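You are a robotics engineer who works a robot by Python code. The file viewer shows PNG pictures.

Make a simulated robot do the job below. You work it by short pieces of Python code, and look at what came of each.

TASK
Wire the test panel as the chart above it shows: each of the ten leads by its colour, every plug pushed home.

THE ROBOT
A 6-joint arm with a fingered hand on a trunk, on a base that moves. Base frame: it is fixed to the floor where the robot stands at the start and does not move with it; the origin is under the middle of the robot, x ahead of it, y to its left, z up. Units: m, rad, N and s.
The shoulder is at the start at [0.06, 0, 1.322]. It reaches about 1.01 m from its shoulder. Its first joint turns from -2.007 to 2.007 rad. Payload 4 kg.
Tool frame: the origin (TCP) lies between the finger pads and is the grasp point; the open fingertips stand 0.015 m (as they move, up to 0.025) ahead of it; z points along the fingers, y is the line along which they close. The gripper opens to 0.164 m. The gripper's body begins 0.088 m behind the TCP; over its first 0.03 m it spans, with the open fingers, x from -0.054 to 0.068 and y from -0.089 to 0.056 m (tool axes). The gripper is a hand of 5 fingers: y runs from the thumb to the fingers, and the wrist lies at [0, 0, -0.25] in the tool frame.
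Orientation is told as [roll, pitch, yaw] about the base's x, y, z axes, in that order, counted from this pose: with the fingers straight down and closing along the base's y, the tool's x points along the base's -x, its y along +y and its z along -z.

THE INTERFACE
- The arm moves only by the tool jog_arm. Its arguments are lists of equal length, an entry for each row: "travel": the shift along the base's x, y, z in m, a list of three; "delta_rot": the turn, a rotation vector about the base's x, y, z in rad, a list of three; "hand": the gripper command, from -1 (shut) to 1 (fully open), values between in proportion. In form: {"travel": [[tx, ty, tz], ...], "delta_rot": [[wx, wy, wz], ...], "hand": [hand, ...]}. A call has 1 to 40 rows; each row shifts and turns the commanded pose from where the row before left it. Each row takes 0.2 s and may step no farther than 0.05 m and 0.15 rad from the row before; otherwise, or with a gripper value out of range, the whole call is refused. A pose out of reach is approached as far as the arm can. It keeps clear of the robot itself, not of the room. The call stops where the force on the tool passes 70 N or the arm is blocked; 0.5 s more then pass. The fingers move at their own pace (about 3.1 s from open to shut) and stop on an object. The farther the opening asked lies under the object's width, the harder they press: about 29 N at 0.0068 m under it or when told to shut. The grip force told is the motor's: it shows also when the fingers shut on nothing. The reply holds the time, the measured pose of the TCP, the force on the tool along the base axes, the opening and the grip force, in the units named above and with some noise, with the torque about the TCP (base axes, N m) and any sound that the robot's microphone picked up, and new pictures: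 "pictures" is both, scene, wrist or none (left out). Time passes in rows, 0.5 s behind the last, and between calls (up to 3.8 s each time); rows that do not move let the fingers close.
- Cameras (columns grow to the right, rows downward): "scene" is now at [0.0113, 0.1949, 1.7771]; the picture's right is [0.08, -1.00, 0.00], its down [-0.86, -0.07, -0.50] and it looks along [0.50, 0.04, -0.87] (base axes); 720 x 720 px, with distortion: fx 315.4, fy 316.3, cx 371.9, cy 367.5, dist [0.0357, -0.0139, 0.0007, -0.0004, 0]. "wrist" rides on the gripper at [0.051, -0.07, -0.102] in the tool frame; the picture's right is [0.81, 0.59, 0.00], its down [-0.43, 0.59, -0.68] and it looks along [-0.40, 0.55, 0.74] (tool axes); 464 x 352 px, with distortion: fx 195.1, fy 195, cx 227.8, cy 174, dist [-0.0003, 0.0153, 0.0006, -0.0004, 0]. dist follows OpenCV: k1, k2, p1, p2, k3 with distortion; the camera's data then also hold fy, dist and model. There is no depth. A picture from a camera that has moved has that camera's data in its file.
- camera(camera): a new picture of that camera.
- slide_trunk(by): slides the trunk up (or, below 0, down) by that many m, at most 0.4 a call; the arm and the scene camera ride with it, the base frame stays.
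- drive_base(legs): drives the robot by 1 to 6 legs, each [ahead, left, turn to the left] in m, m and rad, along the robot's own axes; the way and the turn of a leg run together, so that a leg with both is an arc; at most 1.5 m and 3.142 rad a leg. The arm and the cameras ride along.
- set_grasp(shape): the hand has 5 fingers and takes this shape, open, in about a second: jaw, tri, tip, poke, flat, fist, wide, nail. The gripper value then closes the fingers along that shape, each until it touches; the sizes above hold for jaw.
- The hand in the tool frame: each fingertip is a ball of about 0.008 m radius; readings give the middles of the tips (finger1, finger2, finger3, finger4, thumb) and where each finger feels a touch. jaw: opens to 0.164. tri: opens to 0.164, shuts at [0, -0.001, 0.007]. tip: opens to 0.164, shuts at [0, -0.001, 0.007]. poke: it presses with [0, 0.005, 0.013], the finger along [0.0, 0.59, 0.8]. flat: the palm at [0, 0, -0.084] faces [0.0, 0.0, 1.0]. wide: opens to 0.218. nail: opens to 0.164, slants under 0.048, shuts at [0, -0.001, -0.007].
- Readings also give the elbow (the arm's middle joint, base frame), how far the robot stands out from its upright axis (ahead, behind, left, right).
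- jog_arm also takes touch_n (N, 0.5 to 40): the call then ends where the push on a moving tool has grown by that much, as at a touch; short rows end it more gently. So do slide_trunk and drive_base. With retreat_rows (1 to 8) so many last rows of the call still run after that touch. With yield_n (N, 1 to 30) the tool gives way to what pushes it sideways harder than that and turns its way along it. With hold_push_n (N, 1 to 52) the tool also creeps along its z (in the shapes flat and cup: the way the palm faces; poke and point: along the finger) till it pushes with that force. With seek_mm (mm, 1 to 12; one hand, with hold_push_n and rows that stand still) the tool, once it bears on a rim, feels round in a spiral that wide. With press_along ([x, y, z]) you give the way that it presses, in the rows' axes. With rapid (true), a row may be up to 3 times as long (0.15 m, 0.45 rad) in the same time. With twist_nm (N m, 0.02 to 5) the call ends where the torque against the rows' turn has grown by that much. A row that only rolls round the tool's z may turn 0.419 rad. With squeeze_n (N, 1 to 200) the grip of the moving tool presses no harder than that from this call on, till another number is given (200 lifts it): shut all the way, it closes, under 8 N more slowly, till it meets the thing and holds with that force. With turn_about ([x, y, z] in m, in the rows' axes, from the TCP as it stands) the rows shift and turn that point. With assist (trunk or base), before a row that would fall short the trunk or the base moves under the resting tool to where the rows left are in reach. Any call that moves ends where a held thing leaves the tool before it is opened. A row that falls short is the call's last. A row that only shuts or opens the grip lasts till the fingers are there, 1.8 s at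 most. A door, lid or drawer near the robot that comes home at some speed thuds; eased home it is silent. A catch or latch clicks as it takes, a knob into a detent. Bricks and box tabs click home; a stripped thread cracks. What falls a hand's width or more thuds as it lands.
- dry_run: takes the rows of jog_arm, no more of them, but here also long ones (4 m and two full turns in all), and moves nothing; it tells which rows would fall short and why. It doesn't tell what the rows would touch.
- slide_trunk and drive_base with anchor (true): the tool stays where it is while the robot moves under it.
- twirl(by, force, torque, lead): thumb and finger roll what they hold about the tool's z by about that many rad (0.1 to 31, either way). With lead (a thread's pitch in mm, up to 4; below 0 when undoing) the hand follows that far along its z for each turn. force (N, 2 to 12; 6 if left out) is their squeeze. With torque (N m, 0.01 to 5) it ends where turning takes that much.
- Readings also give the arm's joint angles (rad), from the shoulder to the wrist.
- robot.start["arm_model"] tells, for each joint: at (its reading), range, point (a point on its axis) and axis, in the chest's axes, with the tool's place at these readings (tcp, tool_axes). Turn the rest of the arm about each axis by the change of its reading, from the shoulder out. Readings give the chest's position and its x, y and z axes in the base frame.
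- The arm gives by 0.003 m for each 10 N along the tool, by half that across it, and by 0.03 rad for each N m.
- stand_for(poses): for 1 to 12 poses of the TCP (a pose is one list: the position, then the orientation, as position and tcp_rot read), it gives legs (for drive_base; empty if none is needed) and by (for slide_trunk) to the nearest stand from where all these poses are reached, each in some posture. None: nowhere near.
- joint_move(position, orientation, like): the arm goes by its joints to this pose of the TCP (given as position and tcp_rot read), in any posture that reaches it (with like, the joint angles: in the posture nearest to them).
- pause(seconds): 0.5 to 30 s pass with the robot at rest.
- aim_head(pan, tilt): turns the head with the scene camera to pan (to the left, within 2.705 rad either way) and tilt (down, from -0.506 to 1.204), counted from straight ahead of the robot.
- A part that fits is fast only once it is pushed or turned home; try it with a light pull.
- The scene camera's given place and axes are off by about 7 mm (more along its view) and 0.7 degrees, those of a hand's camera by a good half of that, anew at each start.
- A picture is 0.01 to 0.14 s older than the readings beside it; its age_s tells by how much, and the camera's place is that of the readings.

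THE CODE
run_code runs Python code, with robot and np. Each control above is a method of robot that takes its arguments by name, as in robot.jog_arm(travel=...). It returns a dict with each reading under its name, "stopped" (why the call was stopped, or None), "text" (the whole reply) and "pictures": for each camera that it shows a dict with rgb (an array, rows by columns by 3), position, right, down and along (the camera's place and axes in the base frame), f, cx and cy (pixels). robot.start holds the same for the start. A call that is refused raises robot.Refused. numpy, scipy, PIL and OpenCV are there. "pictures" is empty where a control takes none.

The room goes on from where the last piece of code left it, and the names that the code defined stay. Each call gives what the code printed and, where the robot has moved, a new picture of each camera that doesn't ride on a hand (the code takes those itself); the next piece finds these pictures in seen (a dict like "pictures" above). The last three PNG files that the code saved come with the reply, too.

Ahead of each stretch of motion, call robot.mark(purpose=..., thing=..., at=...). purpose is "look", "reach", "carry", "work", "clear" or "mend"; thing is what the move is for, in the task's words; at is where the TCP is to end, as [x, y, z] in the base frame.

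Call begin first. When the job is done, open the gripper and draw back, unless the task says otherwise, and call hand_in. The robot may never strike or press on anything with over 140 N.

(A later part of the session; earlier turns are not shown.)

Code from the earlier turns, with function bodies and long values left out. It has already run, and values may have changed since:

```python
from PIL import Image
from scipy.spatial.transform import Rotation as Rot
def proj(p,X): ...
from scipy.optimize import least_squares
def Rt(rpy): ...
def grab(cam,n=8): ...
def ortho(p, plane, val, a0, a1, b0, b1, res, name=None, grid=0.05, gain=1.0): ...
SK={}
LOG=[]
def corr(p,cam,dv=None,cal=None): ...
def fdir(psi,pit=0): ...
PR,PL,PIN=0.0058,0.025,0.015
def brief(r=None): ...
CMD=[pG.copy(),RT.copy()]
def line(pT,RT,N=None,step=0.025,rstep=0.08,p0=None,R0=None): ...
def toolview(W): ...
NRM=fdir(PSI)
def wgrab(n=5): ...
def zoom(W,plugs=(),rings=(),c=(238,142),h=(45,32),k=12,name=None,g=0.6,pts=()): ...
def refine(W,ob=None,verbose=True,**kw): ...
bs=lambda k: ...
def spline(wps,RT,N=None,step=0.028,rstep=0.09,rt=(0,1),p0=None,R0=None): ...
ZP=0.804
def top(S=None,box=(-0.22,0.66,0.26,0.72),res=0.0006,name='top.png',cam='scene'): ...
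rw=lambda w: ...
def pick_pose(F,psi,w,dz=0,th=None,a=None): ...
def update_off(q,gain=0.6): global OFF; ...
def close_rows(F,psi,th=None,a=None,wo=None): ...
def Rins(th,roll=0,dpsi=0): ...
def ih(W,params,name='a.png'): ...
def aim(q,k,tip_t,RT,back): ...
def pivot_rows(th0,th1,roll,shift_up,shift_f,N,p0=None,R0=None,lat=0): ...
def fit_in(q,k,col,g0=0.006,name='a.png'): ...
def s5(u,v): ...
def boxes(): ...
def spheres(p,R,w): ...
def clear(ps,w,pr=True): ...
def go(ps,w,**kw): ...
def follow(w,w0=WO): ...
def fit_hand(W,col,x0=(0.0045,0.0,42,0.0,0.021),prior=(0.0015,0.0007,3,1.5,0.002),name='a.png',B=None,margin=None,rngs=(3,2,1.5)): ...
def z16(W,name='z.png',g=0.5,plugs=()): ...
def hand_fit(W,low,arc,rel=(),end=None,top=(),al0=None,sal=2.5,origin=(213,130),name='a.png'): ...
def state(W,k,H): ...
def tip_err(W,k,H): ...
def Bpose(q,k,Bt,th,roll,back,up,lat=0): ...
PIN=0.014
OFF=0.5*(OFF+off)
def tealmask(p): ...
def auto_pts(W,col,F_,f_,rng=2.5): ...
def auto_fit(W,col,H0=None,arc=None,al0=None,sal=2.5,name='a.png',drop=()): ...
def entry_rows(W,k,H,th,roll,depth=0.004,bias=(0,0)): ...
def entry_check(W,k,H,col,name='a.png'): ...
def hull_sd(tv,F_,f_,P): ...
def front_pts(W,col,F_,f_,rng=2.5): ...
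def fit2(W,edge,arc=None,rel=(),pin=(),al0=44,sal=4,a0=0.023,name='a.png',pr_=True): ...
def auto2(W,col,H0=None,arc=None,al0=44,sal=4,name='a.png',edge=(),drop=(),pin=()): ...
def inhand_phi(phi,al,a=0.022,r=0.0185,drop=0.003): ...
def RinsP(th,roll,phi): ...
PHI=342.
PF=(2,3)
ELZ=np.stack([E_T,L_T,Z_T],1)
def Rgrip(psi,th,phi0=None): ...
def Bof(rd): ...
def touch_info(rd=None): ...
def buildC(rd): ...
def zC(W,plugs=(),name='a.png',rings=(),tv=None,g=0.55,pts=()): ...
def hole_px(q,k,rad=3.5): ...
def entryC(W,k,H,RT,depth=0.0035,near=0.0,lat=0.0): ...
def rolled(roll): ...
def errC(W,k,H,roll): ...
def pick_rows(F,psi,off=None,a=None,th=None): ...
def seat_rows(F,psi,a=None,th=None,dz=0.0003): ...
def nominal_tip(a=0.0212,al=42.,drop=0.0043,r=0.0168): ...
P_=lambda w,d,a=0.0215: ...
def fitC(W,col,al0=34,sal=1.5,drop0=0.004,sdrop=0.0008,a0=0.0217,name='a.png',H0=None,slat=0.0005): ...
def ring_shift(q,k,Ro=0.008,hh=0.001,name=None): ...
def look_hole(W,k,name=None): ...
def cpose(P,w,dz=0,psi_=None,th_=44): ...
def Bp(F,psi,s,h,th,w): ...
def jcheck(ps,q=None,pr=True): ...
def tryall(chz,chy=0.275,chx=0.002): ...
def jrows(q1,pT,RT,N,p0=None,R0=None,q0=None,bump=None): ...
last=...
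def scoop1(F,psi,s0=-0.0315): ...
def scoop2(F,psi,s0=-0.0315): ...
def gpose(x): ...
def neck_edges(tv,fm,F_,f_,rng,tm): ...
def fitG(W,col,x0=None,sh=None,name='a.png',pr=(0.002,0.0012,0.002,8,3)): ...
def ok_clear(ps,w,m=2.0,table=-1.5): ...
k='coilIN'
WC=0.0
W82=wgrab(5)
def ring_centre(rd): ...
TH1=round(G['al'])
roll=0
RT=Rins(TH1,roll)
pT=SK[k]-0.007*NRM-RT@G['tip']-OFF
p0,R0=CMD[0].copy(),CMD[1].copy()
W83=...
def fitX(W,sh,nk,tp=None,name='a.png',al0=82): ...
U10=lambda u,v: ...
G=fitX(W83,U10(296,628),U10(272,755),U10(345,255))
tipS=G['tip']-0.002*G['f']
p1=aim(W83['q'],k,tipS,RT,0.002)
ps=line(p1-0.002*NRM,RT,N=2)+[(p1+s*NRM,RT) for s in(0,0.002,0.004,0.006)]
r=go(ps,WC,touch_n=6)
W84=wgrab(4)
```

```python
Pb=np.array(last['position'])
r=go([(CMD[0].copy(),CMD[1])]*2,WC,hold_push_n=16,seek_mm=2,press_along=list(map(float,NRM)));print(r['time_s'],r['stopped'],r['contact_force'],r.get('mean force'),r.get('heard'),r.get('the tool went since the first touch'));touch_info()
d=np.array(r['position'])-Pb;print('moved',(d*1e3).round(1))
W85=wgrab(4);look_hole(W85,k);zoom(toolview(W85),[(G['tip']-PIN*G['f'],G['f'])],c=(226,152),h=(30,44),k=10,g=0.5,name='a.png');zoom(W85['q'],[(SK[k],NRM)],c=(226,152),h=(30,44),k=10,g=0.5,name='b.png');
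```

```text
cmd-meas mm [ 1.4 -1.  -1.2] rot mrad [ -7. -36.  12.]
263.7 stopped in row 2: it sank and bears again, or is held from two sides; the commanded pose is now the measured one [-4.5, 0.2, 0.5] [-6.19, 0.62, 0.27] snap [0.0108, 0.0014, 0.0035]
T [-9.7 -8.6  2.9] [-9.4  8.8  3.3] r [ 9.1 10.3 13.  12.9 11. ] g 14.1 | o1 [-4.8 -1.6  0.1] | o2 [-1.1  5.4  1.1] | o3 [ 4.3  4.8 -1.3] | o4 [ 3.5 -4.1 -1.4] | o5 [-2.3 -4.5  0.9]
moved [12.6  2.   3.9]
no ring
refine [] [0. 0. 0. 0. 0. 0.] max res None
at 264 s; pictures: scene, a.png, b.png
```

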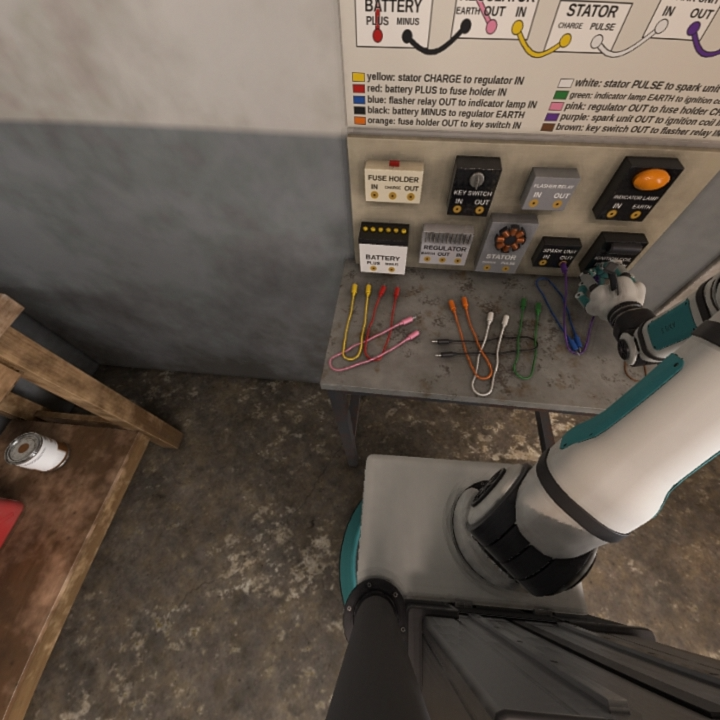

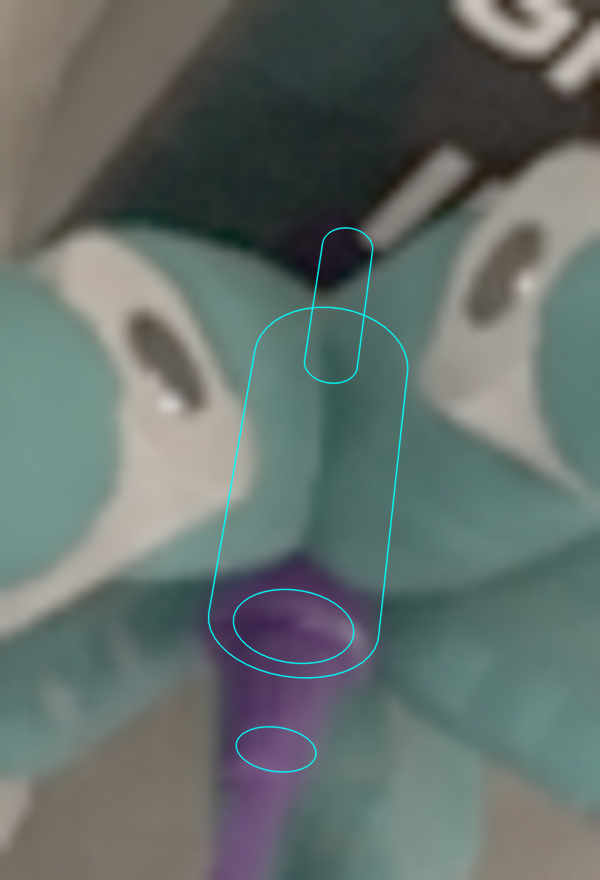

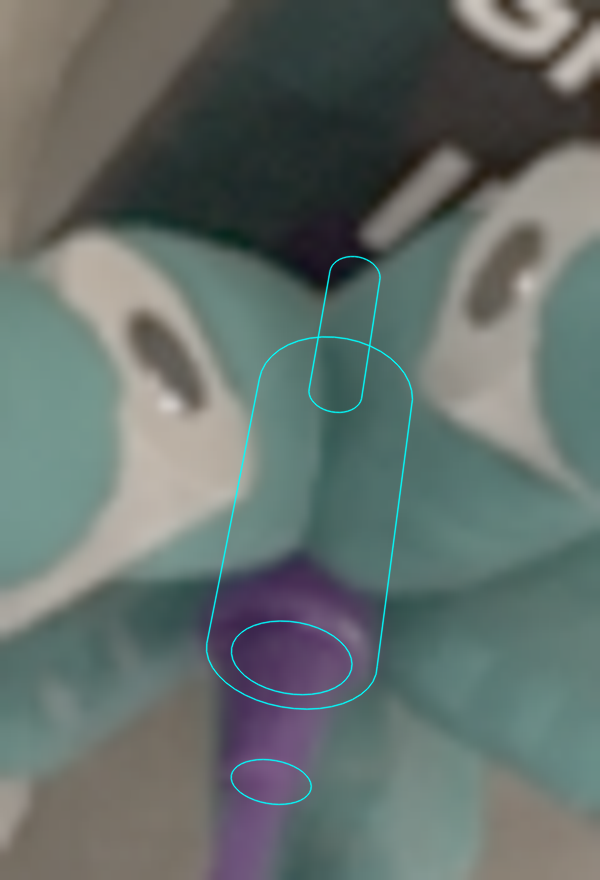

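```python
ROFF=np.array([-0.002,0.006,0.002])
def resync():
    CMD[0]=np.array(last['position'])-OFF;CMD[1]=Rot.from_rotvec(ROFF).as_matrix()@Rt(last['tcp_rot'])
def release_rows(up=0.035,back=0.055,w=0.042,th=68):
    p0,R0=CMD[0].copy(),CMD[1].copy();ps=[(p0-0.002*NRM,R0),(p0-0.004*NRM,R0)]
    ps+=spline([p0-0.024*NRM+[0,0,0.004],p0-back*NRM+[0,0,up]],Rins(th,0),step=0.02,rt=(0.3,1),p0=ps[-1][0],R0=R0)
    return ps,[w]*len(ps)
resync();ps,ws=release_rows();clear(ps,ws)
robot.mark(purpose='clear',thing='purple plug',at=list(map(float,ps[-1][0])))
r=go(ps,ws);brief();resync()
W86=wgrab(5);refine(W86);fit_in(W86['q'],k,'purple',0.001)
Image.fromarray(W86['rgb']).resize((928,704),Image.BICUBIC).save('w.png')
S=grab('scene',6);top(S,box=(-0.2,0.64,0.28,0.72),res=0.0006)
```

```text
clearance mm {'coilIN': (np.float64(-0.3), 0), 'barrel': (np.float64(-6.3), 0), 'table': (np.float64(11.3), 0)} of 7
   cmd-meas mm [0.6 1.2 2. ] rot mrad [-2.  7.  4.]
{'time_s': 265.6, 'position': [0.5722, -0.0256, 0.8916], 'contact_force': [-0.6, -0.1, -0.1], 'ft_torque': [-0.01, -0.02, -0.01], 'width': 0.042, 'grasp_force': 0.1, 'stopped': None} {}
 r [29.4 28.5 28.4 28.4 29.7] z [6.3 6.2 6.4 7.8 5.3]
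refine ['spIN'] [ 0.4  0.9  1.1 -0.5  0.3 -0.1] max res 0.3
gap,yaw,pitch (array([0.0006, 0.9914, 0.1163]), array([0.0004, 0.8908, 2.6427]), [31], 0.2)
at 266 s; pictures: scene, a.png, w.png, top.png
```

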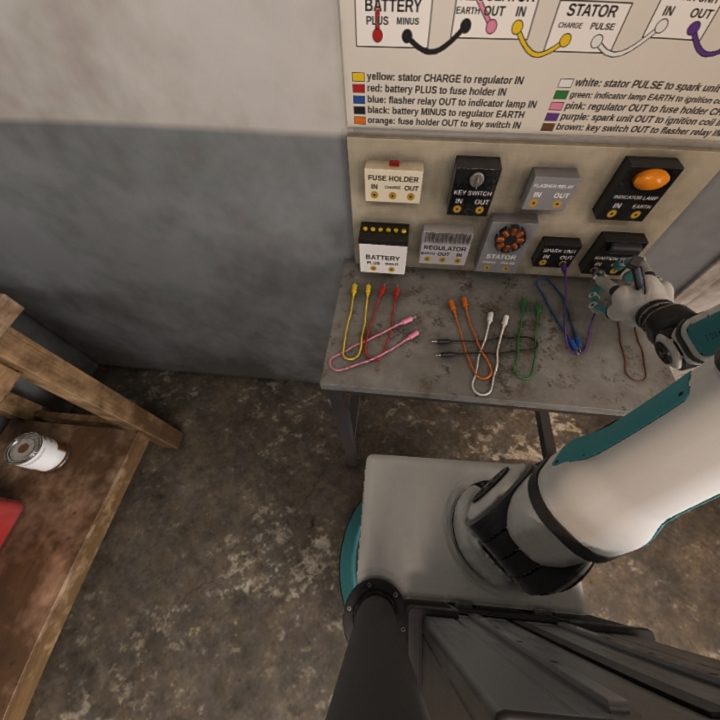

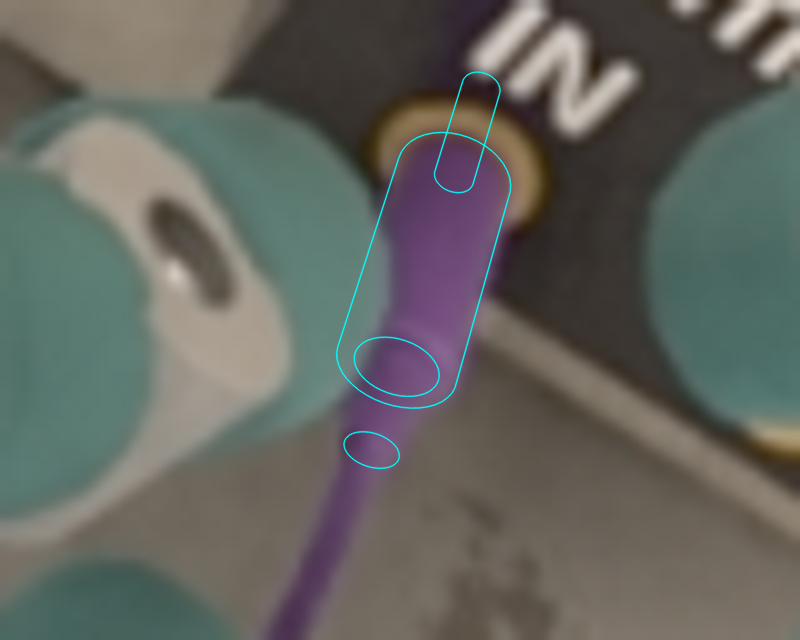

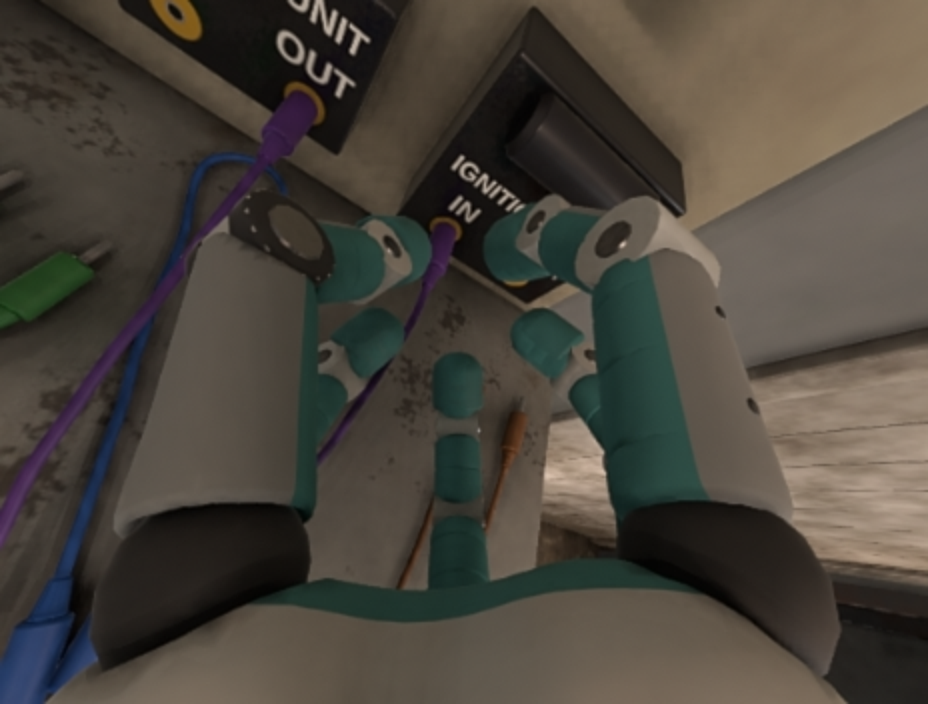

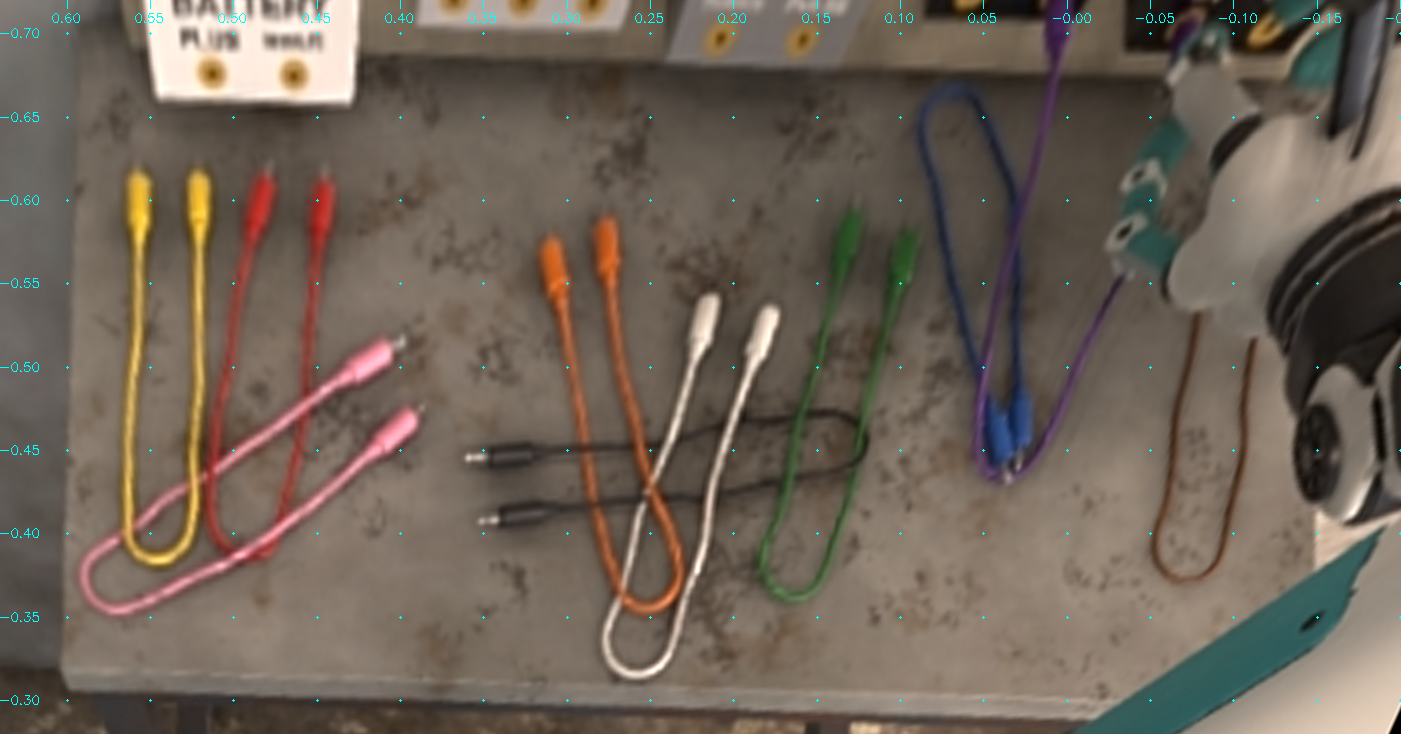

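```python
import inspect
S=grab('scene',8)
Image.fromarray(S['rgb']).resize((1080,1080),Image.LANCZOS).save('s.png')
_=top(S,box=(-0.2,0.64,0.28,0.72),res=0.0006)
print(last['text'])
print(boxes())
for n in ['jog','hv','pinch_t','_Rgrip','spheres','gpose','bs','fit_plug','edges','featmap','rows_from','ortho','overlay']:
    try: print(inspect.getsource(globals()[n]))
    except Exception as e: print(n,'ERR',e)
print(PR,PL,PIN,ELZ,PHI,PF)
```

```text
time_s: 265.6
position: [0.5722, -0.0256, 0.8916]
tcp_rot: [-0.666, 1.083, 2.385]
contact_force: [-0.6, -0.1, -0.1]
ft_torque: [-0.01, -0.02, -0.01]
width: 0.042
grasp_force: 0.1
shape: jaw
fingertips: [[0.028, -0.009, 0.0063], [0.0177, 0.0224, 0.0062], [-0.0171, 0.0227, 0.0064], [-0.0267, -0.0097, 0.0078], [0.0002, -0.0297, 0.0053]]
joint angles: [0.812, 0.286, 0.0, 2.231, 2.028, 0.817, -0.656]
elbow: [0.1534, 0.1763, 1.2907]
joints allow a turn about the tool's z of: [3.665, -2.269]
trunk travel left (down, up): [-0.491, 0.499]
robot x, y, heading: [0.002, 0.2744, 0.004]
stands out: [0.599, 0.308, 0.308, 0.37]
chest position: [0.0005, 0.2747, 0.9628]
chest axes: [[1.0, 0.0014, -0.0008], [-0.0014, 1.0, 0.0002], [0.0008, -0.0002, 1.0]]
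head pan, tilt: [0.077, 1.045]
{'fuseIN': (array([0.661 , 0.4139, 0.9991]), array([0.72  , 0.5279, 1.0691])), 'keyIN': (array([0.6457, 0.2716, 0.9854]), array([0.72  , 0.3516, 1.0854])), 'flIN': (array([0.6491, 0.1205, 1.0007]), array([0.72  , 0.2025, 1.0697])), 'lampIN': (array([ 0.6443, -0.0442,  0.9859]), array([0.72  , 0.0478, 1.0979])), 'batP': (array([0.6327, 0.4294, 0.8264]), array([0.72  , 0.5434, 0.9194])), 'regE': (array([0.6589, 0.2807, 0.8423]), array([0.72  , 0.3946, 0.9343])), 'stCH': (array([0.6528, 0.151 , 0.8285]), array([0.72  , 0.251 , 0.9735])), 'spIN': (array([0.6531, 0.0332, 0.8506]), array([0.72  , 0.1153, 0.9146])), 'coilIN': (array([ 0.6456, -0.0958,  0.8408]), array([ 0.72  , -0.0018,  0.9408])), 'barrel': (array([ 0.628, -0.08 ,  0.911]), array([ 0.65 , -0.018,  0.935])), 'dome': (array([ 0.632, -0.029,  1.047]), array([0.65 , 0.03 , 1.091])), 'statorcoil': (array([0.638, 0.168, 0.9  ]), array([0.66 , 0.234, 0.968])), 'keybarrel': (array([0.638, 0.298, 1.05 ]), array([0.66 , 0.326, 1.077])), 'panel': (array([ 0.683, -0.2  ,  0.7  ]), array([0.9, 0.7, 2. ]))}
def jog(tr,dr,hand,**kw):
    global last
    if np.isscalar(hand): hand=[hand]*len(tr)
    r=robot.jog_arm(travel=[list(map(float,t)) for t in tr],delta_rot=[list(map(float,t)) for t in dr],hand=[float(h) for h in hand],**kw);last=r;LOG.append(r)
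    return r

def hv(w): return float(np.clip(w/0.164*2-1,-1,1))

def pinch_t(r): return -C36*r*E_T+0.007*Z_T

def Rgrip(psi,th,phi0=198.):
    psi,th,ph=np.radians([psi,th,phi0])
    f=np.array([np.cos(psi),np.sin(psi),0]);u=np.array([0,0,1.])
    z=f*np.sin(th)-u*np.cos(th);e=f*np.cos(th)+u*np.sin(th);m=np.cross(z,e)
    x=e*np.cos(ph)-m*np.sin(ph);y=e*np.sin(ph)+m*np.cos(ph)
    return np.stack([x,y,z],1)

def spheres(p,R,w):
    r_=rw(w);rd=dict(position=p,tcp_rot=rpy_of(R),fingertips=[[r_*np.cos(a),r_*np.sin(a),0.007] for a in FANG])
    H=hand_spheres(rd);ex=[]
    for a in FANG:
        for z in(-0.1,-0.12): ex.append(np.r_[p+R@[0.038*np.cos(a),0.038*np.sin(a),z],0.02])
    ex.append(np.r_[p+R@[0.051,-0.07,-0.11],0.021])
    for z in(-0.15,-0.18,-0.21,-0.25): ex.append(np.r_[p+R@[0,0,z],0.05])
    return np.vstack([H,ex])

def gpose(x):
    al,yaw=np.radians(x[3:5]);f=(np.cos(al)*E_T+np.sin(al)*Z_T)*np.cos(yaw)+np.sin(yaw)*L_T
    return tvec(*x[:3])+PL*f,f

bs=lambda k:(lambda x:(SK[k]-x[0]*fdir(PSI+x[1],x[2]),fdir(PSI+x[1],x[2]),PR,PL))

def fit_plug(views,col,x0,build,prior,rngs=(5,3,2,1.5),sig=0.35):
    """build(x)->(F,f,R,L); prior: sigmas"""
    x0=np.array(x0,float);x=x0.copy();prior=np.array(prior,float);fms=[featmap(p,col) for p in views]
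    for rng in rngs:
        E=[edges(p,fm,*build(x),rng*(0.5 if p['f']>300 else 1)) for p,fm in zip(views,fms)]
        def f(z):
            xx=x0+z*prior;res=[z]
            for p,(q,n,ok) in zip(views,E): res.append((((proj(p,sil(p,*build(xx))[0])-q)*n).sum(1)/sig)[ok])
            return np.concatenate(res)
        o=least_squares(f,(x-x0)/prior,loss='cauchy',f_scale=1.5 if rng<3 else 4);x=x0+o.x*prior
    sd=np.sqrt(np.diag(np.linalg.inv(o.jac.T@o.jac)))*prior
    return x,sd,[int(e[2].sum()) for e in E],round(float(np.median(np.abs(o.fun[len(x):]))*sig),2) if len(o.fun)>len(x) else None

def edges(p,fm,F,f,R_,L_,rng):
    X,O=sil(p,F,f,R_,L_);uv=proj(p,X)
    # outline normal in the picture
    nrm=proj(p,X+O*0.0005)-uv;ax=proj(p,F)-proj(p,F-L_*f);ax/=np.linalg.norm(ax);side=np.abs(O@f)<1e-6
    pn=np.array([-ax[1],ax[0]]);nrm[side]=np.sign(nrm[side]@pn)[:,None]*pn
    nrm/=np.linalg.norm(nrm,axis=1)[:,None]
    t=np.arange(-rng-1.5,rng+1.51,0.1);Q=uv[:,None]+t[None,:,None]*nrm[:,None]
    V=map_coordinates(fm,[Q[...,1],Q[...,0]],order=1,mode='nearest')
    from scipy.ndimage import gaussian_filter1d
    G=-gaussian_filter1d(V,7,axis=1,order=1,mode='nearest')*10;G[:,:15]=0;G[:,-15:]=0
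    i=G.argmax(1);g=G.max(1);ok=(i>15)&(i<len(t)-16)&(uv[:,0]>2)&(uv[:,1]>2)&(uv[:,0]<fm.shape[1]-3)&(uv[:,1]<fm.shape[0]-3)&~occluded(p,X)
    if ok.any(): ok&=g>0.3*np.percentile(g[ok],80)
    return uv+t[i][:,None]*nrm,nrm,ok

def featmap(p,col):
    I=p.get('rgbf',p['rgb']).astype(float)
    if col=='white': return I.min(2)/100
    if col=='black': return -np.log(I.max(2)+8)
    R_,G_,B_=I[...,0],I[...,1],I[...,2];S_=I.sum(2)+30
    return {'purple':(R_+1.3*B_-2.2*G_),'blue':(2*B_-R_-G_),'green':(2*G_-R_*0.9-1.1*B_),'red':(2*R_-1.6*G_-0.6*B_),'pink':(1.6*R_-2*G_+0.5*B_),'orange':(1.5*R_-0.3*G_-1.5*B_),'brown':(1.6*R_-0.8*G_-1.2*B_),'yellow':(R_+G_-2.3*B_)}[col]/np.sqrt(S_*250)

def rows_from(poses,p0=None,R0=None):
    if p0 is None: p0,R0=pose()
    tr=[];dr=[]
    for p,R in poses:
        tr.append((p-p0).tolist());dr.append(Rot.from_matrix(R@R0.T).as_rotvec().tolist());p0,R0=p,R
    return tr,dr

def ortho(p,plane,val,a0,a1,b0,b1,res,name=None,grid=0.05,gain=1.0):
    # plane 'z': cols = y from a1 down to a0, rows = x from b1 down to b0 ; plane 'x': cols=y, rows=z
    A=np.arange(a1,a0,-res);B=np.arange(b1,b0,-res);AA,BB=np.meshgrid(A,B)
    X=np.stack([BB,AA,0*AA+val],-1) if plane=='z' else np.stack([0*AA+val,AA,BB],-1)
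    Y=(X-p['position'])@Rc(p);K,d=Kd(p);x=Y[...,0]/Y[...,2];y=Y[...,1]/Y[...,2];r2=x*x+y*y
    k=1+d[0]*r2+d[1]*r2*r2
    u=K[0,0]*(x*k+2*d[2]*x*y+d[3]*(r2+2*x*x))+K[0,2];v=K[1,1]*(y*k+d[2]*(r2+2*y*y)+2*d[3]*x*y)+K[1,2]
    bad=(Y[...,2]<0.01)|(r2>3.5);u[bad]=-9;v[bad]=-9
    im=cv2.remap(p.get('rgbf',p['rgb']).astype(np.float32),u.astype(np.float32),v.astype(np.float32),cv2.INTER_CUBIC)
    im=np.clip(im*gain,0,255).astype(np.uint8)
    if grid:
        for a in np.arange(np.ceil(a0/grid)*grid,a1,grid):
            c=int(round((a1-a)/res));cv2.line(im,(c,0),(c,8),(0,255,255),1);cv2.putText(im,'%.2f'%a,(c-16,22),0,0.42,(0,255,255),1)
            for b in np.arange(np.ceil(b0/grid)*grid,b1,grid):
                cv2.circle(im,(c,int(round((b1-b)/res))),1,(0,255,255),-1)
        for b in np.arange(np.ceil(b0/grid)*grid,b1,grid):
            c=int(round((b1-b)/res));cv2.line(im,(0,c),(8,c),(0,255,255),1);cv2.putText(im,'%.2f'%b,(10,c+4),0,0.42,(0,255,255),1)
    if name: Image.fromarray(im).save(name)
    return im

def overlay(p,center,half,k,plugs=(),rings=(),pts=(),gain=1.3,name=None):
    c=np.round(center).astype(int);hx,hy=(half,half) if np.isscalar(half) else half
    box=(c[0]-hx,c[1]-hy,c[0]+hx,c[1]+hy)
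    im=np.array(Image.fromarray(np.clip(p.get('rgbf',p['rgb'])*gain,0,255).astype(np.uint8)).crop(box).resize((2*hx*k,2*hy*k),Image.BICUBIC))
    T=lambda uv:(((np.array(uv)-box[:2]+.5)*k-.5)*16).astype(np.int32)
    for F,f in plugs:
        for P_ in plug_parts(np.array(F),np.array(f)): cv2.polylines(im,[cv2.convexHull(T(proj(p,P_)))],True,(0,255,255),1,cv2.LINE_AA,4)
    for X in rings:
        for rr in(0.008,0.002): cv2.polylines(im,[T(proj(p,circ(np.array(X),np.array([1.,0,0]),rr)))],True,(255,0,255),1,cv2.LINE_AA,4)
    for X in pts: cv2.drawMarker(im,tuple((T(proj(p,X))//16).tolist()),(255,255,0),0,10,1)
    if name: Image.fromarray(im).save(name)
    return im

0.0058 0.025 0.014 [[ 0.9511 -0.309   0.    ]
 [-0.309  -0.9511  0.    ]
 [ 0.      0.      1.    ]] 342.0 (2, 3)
at 266 s; pictures: s.png, top.png
```

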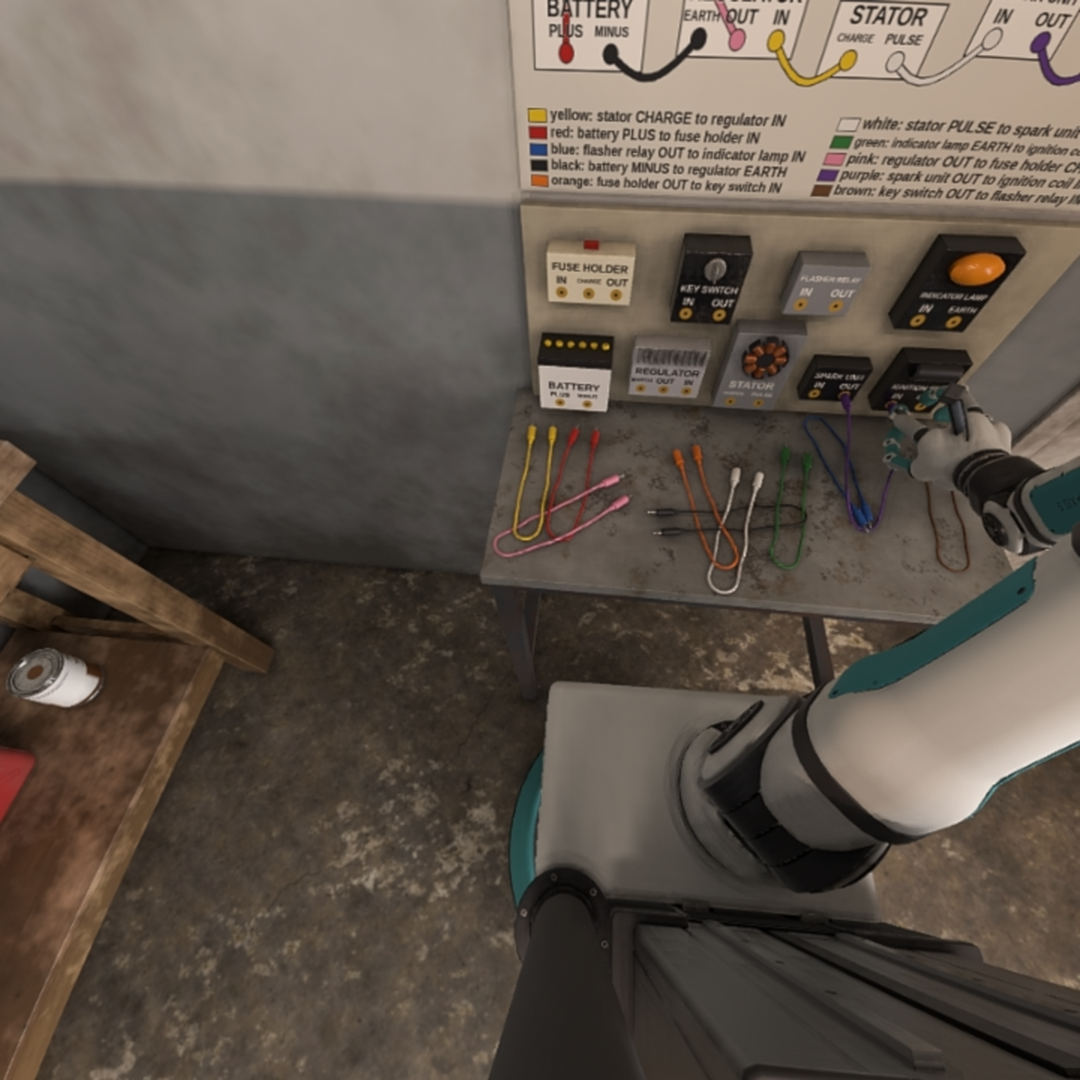

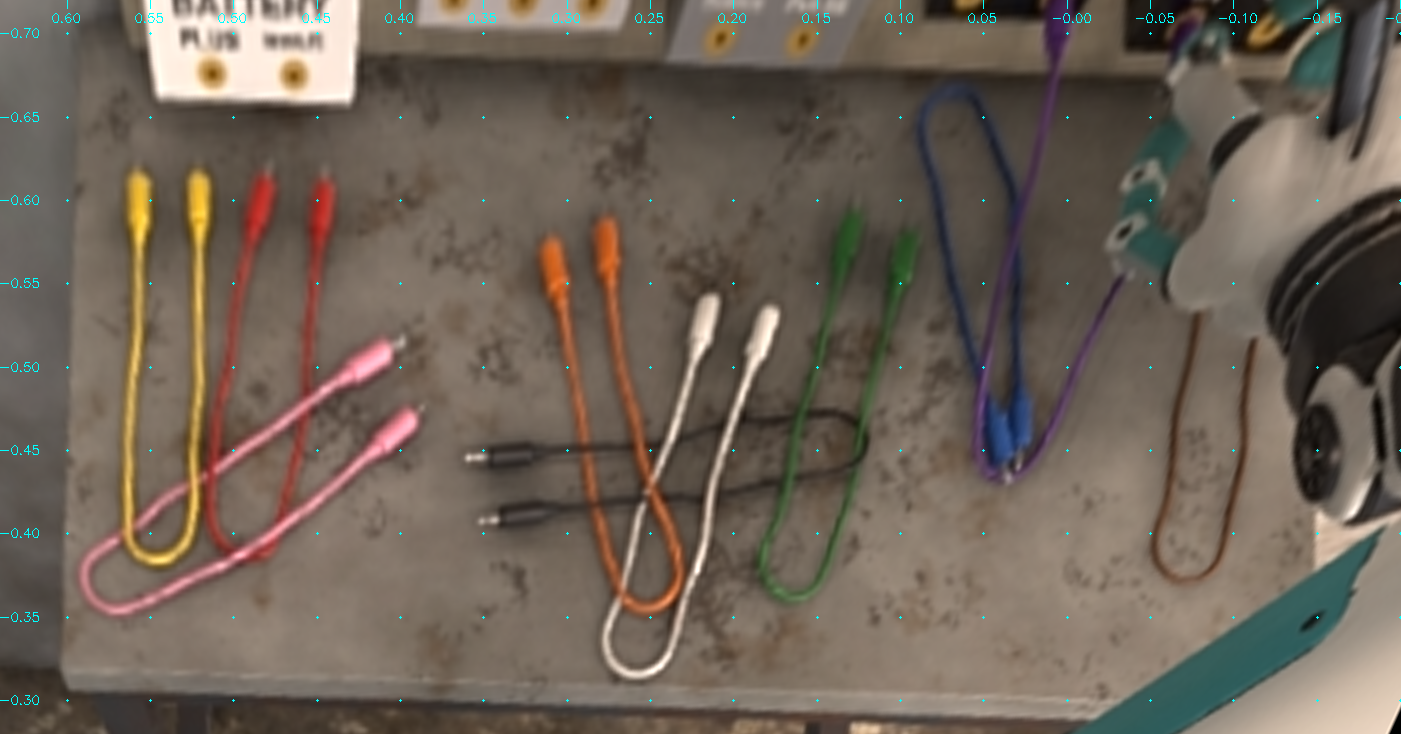

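```python
for i in range(78,90):
    r=LOG[i];T=np.array(r['fingertips'])@ELZ*1e3;R=Rt(r['tcp_rot'])
    print(i,r['time_s'],'w',r['width'],'g',r['grasp_force'],'th %.1f'%np.degrees(np.arccos(-R[2,2])),'F',r['contact_force'],r['stopped'])
    for j in range(5):
        t=(r.get('touch') or [None]*5)[j]
        print('    f%d'%(j+1),T[j].round(1),'r %.1f'%np.hypot(*T[j,:2]),None if not t else ((np.array(t)@ELZ*1e3-T[j]).round(1)))
print(LOG[82]['text'])
```

```text
78 227.1 w 0.0318 g 0.0 th 5.2 F [0.0, 0.3, -0.5] None
    f1 [24.2 -0.1  6.6] r 24.2 None
    f2 [  7.3 -23.    7.3] r 24.1 None
    f3 [-19.2 -13.8   6.7] r 23.7 None
    f4 [-20.   14.1   6.8] r 24.5 None
    f5 [ 7.5 23.1  6.4] r 24.3 None
79 229.0 w 0.0318 g 0.0 th 5.0 F [0.7, -0.9, 3.0] None
    f1 [24.2 -0.1  6.6] r 24.2 [-1.3 -1.1  8.8]
    f2 [  7.3 -23.    7.3] r 24.1 None
    f3 [-19.2 -13.8   6.7] r 23.7 None
    f4 [-20.   14.1   6.8] r 24.5 [-1.2 -5.4  9.5]
    f5 [ 7.5 23.1  6.4] r 24.3 None
80 230.0 w 0.0285 g 4.7 th 8.4 F [-0.1, -0.1, 0.1] None
    f1 [19.2 -0.8  4.8] r 19.2 [-5.3  1.3  3.2]
    f2 [  5.7 -15.1   3.3] r 16.1 None
    f3 [-15.3 -10.5   5.4] r 18.5 [ 3.   5.3 -0.7]
    f4 [-14.3  10.9   4.8] r 18.0 [ 2.7 -5.5  0. ]
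    f5 [ 4.9 17.   5. ] r 17.7 None
81 234.2 w 0.0275 g 6.6 th 39.8 F [0.5, 0.2, 0.3] None
    f1 [17.   1.2  3.7] r 17.0 [-3.1 -0.2  8.5]
    f2 [  4.1 -11.9   0.9] r 12.6 [-3.2  6.6  4.8]
    f3 [-12.  -10.9   4. ] r 16.2 [ 2.7  5.4 -1. ]
    f4 [-12.6  10.7   3.8] r 16.5 [ 2.1 -5.2  0.3]
    f5 [ 4.5 13.9  3.4] r 14.6 None
82 237.9 w 0.0257 g 9.6 th 39.8 F [0.0, -0.8, -0.6] None
    f1 [17.   1.2  3.7] r 17.0 [-2.5  0.4  8. ]
    f2 [ 3.9 -9.4  1.6] r 10.1 [-2.6  4.2  3.8]
    f3 [-11.5  -9.8   2.7] r 15.1 [ 3.   4.5 -0.5]
    f4 [-11.7  10.5   3.9] r 15.8 [ 2.5 -4.2 -0.6]
    f5 [ 4.6 11.8  2.2] r 12.6 [-3.6 -4.   3. ]
83 241.2 w 0.0266 g 12.2 th 51.2 F [-1.1, 0.0, -0.6] None
    f1 [17.   1.2  3.7] r 17.0 [-3.9  0.1  8.3]
    f2 [ 3.9 -9.4  1.6] r 10.1 [-1.4  3.8  3.4]
    f3 [-10.9  -9.9   4.2] r 14.7 [ 3.5  3.4 -3.1]
    f4 [-10.7  11.    2.6] r 15.3 [ 2.2 -5.  -0.2]
    f5 [ 4.  11.2  0.6] r 11.9 [-4.3 -3.6  2.9]
84 242.1 w 0.0267 g 10.0 th 51.2 F [0.0, -0.5, -0.4] None
    f1 [17.   1.2  3.7] r 17.0 [-2.6  0.8  8.2]
    f2 [ 3.9 -9.4  1.6] r 10.1 [-3.3  4.2  2.3]
    f3 [-11.5  -9.7   2.6] r 15.0 [ 2.4  4.2 -1. ]
    f4 [-11.8  10.7   4.2] r 15.9 [ 2.9 -5.1 -1.8]
    f5 [ 3.7 10.9  2.5] r 11.5 [-3.5 -3.2  1.5]
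85 250.1 w 0.0268 g 14.2 th 52.1 F [-2.6, -0.7, -1.3] stopped in row 3: it sank and bears again, or is held from two sides; the commanded pose is now the measured one
    f1 [9.  1.4 0. ] r 9.1 [25.8 -0.7 -4.5]
    f2 [ 3.1 -9.8  0.5] r 10.3 [-1.9  4.1  0.4]
    f3 [-9.1 -8.3  1.8] r 12.3 [ 4.8  3.9 -0.6]
    f4 [-8.9  8.9  2.3] r 12.6 [ 3.9 -3.8 -0.8]
    f5 [ 3.6 11.2  1.4] r 11.8 [-2.5 -5.3  1.1]
86 253.3 w 0.0269 g 9.9 th 79.8 F [-0.5, 0.1, -0.1] None
    f1 [10.9  0.9  0.7] r 10.9 None
    f2 [  3.  -10.5   1.5] r 11.0 [-1.4  5.8 -0.6]
    f3 [-10.   -9.2   3.1] r 13.7 [ 4.4  5.1 -1.4]
    f4 [-9.9  9.9  3.4] r 14.0 [ 3.8 -4.6 -1.6]
    f5 [ 3.6 11.2  1.4] r 11.8 [-2.2 -5.9  0.8]
87 255.3 w 0.0272 g 13.8 th 79.8 F [-2.9, 1.3, -0.3] stopped in row 6: the force on the tool changed by as much as was asked; the commanded pose now lies on the row's line, as far along as the tool got
    f1 [ 9.4  0.8 -0.4] r 9.5 [-4.3 -1.   1.6]
    f2 [  3.2 -10.3  -0.5] r 10.8 [-1.6  5.6  1. ]
    f3 [-9.4 -8.2  3.6] r 12.5 [ 3.8  3.8 -2.5]
    f4 [-8.9  9.1  2.6] r 12.7 [ 3.5 -4.9 -1.6]
    f5 [ 3.9 10.2  1.1] r 10.9 [-3.1 -3.5  0.8]
88 263.7 w 0.0272 g 14.1 th 76.9 F [-4.5, 0.2, 0.5] stopped in row 2: it sank and bears again, or is held from two sides; the commanded pose is now the measured one
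    f1 [ 9.   1.4 -1.1] r 9.1 [-4.8 -1.6  0.1]
    f2 [  2.1 -10.1  -0.1] r 10.3 [-1.1  5.4  1.1]
    f3 [-9.7 -8.6  2.9] r 13.0 [ 4.3  4.8 -1.3]
    f4 [-9.4  8.8  3.3] r 12.9 [ 3.5 -4.1 -1.4]
    f5 [ 3.9 10.3  0.1] r 11.0 [-2.3 -4.5  0.9]
89 265.6 w 0.042 g 0.1 th 68.4 F [-0.6, -0.1, -0.1] None
    f1 [29.4 -0.1  6.3] r 29.4 None
    f2 [  9.9 -26.8   6.2] r 28.5 None
    f3 [-23.3 -16.3   6.4] r 28.4 None
    f4 [-22.4  17.5   7.8] r 28.4 None
    f5 [ 9.4 28.2  5.3] r 29.7 None
time_s: 237.9
position: [0.5608, -0.018, 0.8246]
tcp_rot: [-0.258, 0.652, 2.556]
contact_force: [0.0, -0.8, -0.6]
mean force: [-0.16, -0.3, 0.08]
ft_torque: [0.0, 0.0, 0.02]
width: 0.0257
grasp_force: 9.6
shape: jaw
fingertips: [[0.0158, -0.0064, 0.0037], [0.0066, 0.0077, 0.0016], [-0.0079, 0.0129, 0.0027], [-0.0144, -0.0064, 0.0039], [0.0007, -0.0126, 0.0022]]
touch: [[0.0133, -0.006, 0.0117], [0.0028, 0.0045, 0.0054], [-0.0064, 0.0077, 0.0022], [-0.0107, -0.0032, 0.0033], [-0.0015, -0.0077, 0.0052]]
joint angles: [0.66, 0.276, 0.0, 2.135, 1.272, 0.316, 0.253]
elbow: [0.1635, 0.1923, 1.2894]
joints allow a turn about the tool's z of: [2.793, -3.142]
trunk travel left (down, up): [-0.49, 0.5]
robot x, y, heading: [0.0021, 0.2744, 0.004]
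stands out: [0.593, 0.308, 0.308, 0.35]
chest position: [0.0007, 0.2748, 0.9628]
chest axes: [[1.0, 0.0014, -0.0009], [-0.0014, 1.0, 0.0001], [0.0009, -0.0001, 1.0]]
head pan, tilt: [0.077, 1.045]
at 266 s; pictures: none, as the robot has not moved
```

```python
def safe(ps,w,m=2.0,table=-1.5,jmax=0.42):
    J=jcheck(ps,pr=False);c=ok_clear(ps,w,m,table)
    print('rows',len(ps),'max joint step %.2f'%J[:,-1].max(),'ik err %.4f'%J[:,-2].max(),'q end',J[-1,:6].round(2),'j5 min %.2f'%np.abs(J[:,4]).min(),'j6',J[:,5].min().round(2),J[:,5].max().round(2))
    return c and J[:,-1].max()<jmax and J[:,-2].max()<0.002 and np.abs(J[:,5]).max()<2.98 and len(ps)<=40
St=corr(S,'scene')
im=ortho(St,'z',ZP,0.0,0.30,0.28,0.64,0.0003,'top.png',gain=1.5)
psi=-11
P1=np.array([0.388,0.158,0]);P2=P1+0.066*fdir(psi+180)
pa,Ra=Bp(P1,psi,0,0.012,10,0.003)
ps=spline([np.array([0.50,0.0,0.905]),pa+[0.01,-0.02,0.045],pa],Ra,rt=(0,0.8))
print(safe(ps,0.02));jcheck(ps);print(P2)
```

```text
clearance mm {'table': (np.float64(13.0), 18)} of 19
rows 19 max joint step 0.26 ik err 0.0000 q end [ 0.35 -0.15  2.46  0.04  0.66  1.69] j5 min 0.50 j6 -0.61 1.69
True
[[ 0.81  0.26  2.24  1.98  0.77 -0.61  0.    0.04]
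 [ 0.81  0.22  2.25  1.91  0.73 -0.54  0.    0.07]
 [ 0.82  0.17  2.27  1.82  0.68 -0.44  0.    0.1 ]
 [ 0.82  0.11  2.28  1.7   0.63 -0.31  0.    0.13]
 [ 0.81  0.06  2.3   1.54  0.58 -0.15  0.    0.16]
 [ 0.8  -0.    2.32  1.36  0.54  0.05  0.    0.2 ]
 [ 0.77 -0.06  2.33  1.14  0.51  0.28  0.    0.23]
 [ 0.73 -0.11  2.34  0.91  0.5   0.54  0.    0.26]
 [ 0.68 -0.14  2.35  0.68  0.52  0.8   0.    0.26]
 [ 0.63 -0.17  2.35  0.48  0.56  1.04  0.    0.24]
 [ 0.58 -0.19  2.35  0.32  0.62  1.24  0.    0.2 ]
 [ 0.52 -0.2   2.35  0.2   0.68  1.4   0.    0.16]
 [ 0.47 -0.19  2.35  0.11  0.74  1.52  0.    0.13]
 [ 0.42 -0.18  2.34  0.06  0.8   1.62  0.    0.1 ]
 [ 0.39 -0.19  2.37  0.05  0.78  1.66  0.    0.04]
 [ 0.37 -0.19  2.41  0.04  0.75  1.68  0.    0.03]
 [ 0.36 -0.18  2.43  0.04  0.71  1.69  0.    0.04]
 [ 0.35 -0.16  2.45  0.04  0.68  1.69  0.    0.03]
 [ 0.35 -0.15  2.46  0.04  0.66  1.69  0.    0.02]]
[0.3232 0.1706 0.    ]
at 266 s; pictures: top.png
```

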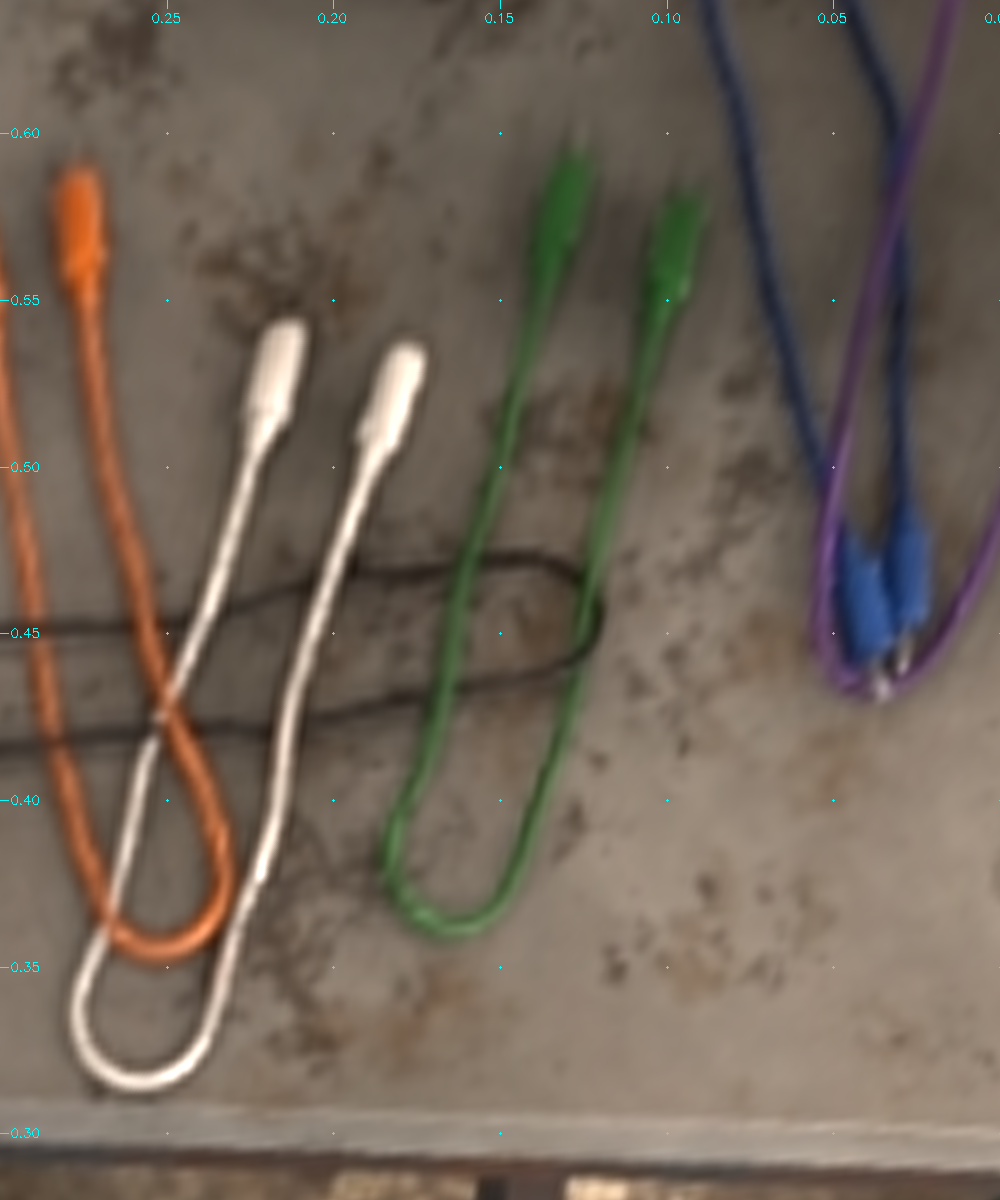

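```python
psi=-10
P1=np.array([0.384,0.1615,0]);P2=P1+0.061*fdir(psi+180)
pa,Ra=Bp(P1,psi,0,0.008,10,0.003);pb,_=Bp(P1,psi,-0.003,0.0007,10,0.003);pc,_=Bp(P2,psi,0,0.0007,10,0.003)
ps=spline([np.array([0.50,0.0,0.905]),pa+[0.012,-0.02,0.045],pa],Ra,rt=(0,0.8))
ws=list(np.linspace(0.042,0.003,10))+[0.003]*(len(ps)-10)
ps+=[(pa+(pb-pa)*0.6,Ra),(pb,Ra)];ws+=[0.003]*2
if safe(ps,ws):
    robot.mark(purpose='reach',thing='green lead',at=pb.tolist())
    r=go(ps,ws);brief();touch_info()
    W=wgrab(2);Image.fromarray(W['rgb']).resize((928,704),Image.BICUBIC).save('w.png')
```

```text
clearance mm {'table': (np.float64(2.9), 20)} of 21
rows 21 max joint step 0.26 ik err 0.0000 q end [ 0.35 -0.14  2.49  0.05  0.62  1.67] j5 min 0.50 j6 -0.61 1.68
   cmd-meas mm [ 0.9 -1.  -5.7] rot mrad [ 3. 10. -1.]
{'time_s': 270.2, 'position': [0.3876, 0.161, 0.8216], 'contact_force': [1.4, 0.6, 2.9], 'ft_torque': [0.06, -0.02, -0.01], 'width': 0.0, 'grasp_force': 13.8, 'stopped': None} {}
 r [12.   7.2  4.3  9.9  7.2] z [ 8.6 10.1  8.8 10.4  8.3]
T [-4.  -1.6  8.8] [-6.8  7.3 10.4] r [12.   7.2  4.3  9.9  7.2] g 13.8
at 270 s; pictures: scene, w.png
```

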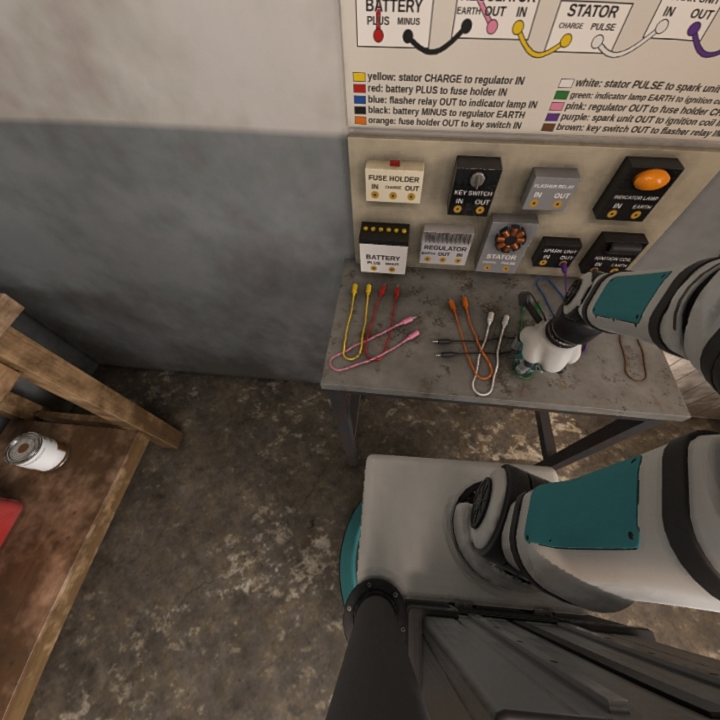

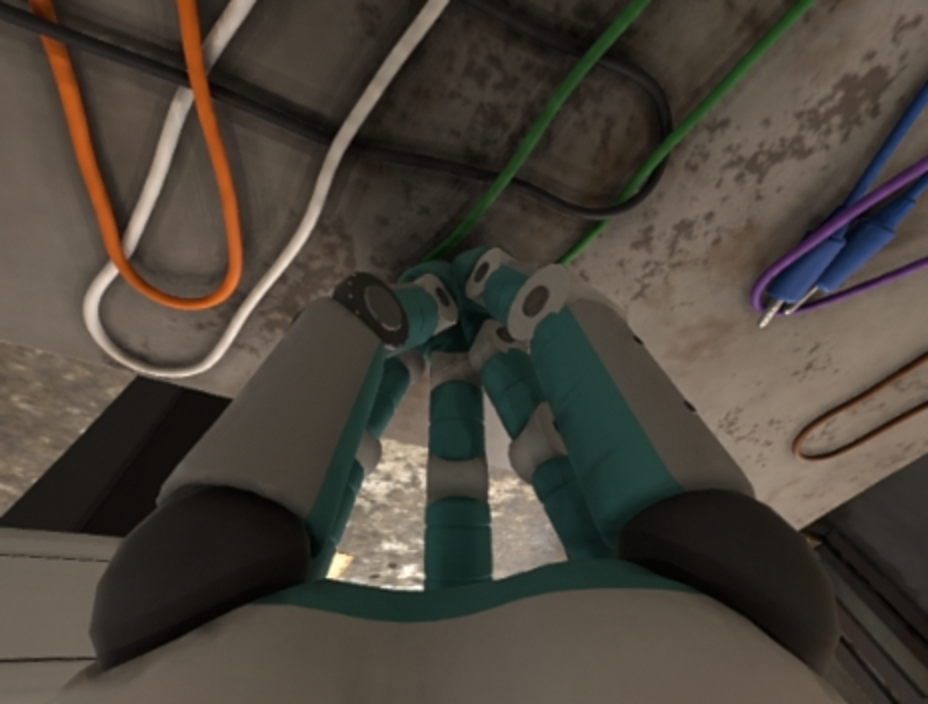

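```python
pc2=pc+[0,0,0.0035]
ps=line(pc2,Ra,N=6,p0=CMD[0]+[0,0,0.003],R0=Ra)
robot.mark(purpose='work',thing='green lead',at=pc2.tolist())
r=go(ps,0.003);brief()
Fg=np.array([0.58,0.096,ZP])+0.048*fdir(170);psi=-11
ph,Rh=Bp(Fg,psi,-0.032,0.022,5,0.032)
ps=spline([CMD[0]+[0.012,-0.002,0.02],(CMD[0]+ph)/2+[0,0,0.025],ph],Rh)
ws=[0.003,0.003]+[0.032]*(len(ps)-2)
if safe(ps,ws):
    robot.mark(purpose='reach',thing='green plug',at=ph.tolist())
    r=go(ps,ws);brief()
    W=wgrab(4);Image.fromarray(W['rgb']).resize((928,704),Image.BICUBIC).save('w.png')
```

```text
cmd-meas mm [-29.2   1.3  -4.6] rot mrad [ 2.  8. -1.]
{'time_s': 272.4, 'position': [0.3606, 0.1687, 0.824], 'contact_force': [0.6, 0.2, 0.0], 'ft_torque': [-0.01, -0.01, -0.03], 'width': 0.0, 'grasp_force': 14.1, 'stopped': None} {'out of reach, approached as far as the arm can': 'row 4 (row 4: joint 3 at its end (1 is at the shoulder); short by 0.013 m and 0.0 rad)'}
 r [12.   7.2  5.5 10.4  7.2] z [ 8.6 10.1  9.7 11.   8.3]
clearance mm {} of 11
rows 11 max joint step 0.09 ik err 0.0136 q end [0.35 0.24 1.97 0.02 0.85 1.71] j5 min 0.73 j6 1.64 1.71
at 272 s; pictures: scene
```

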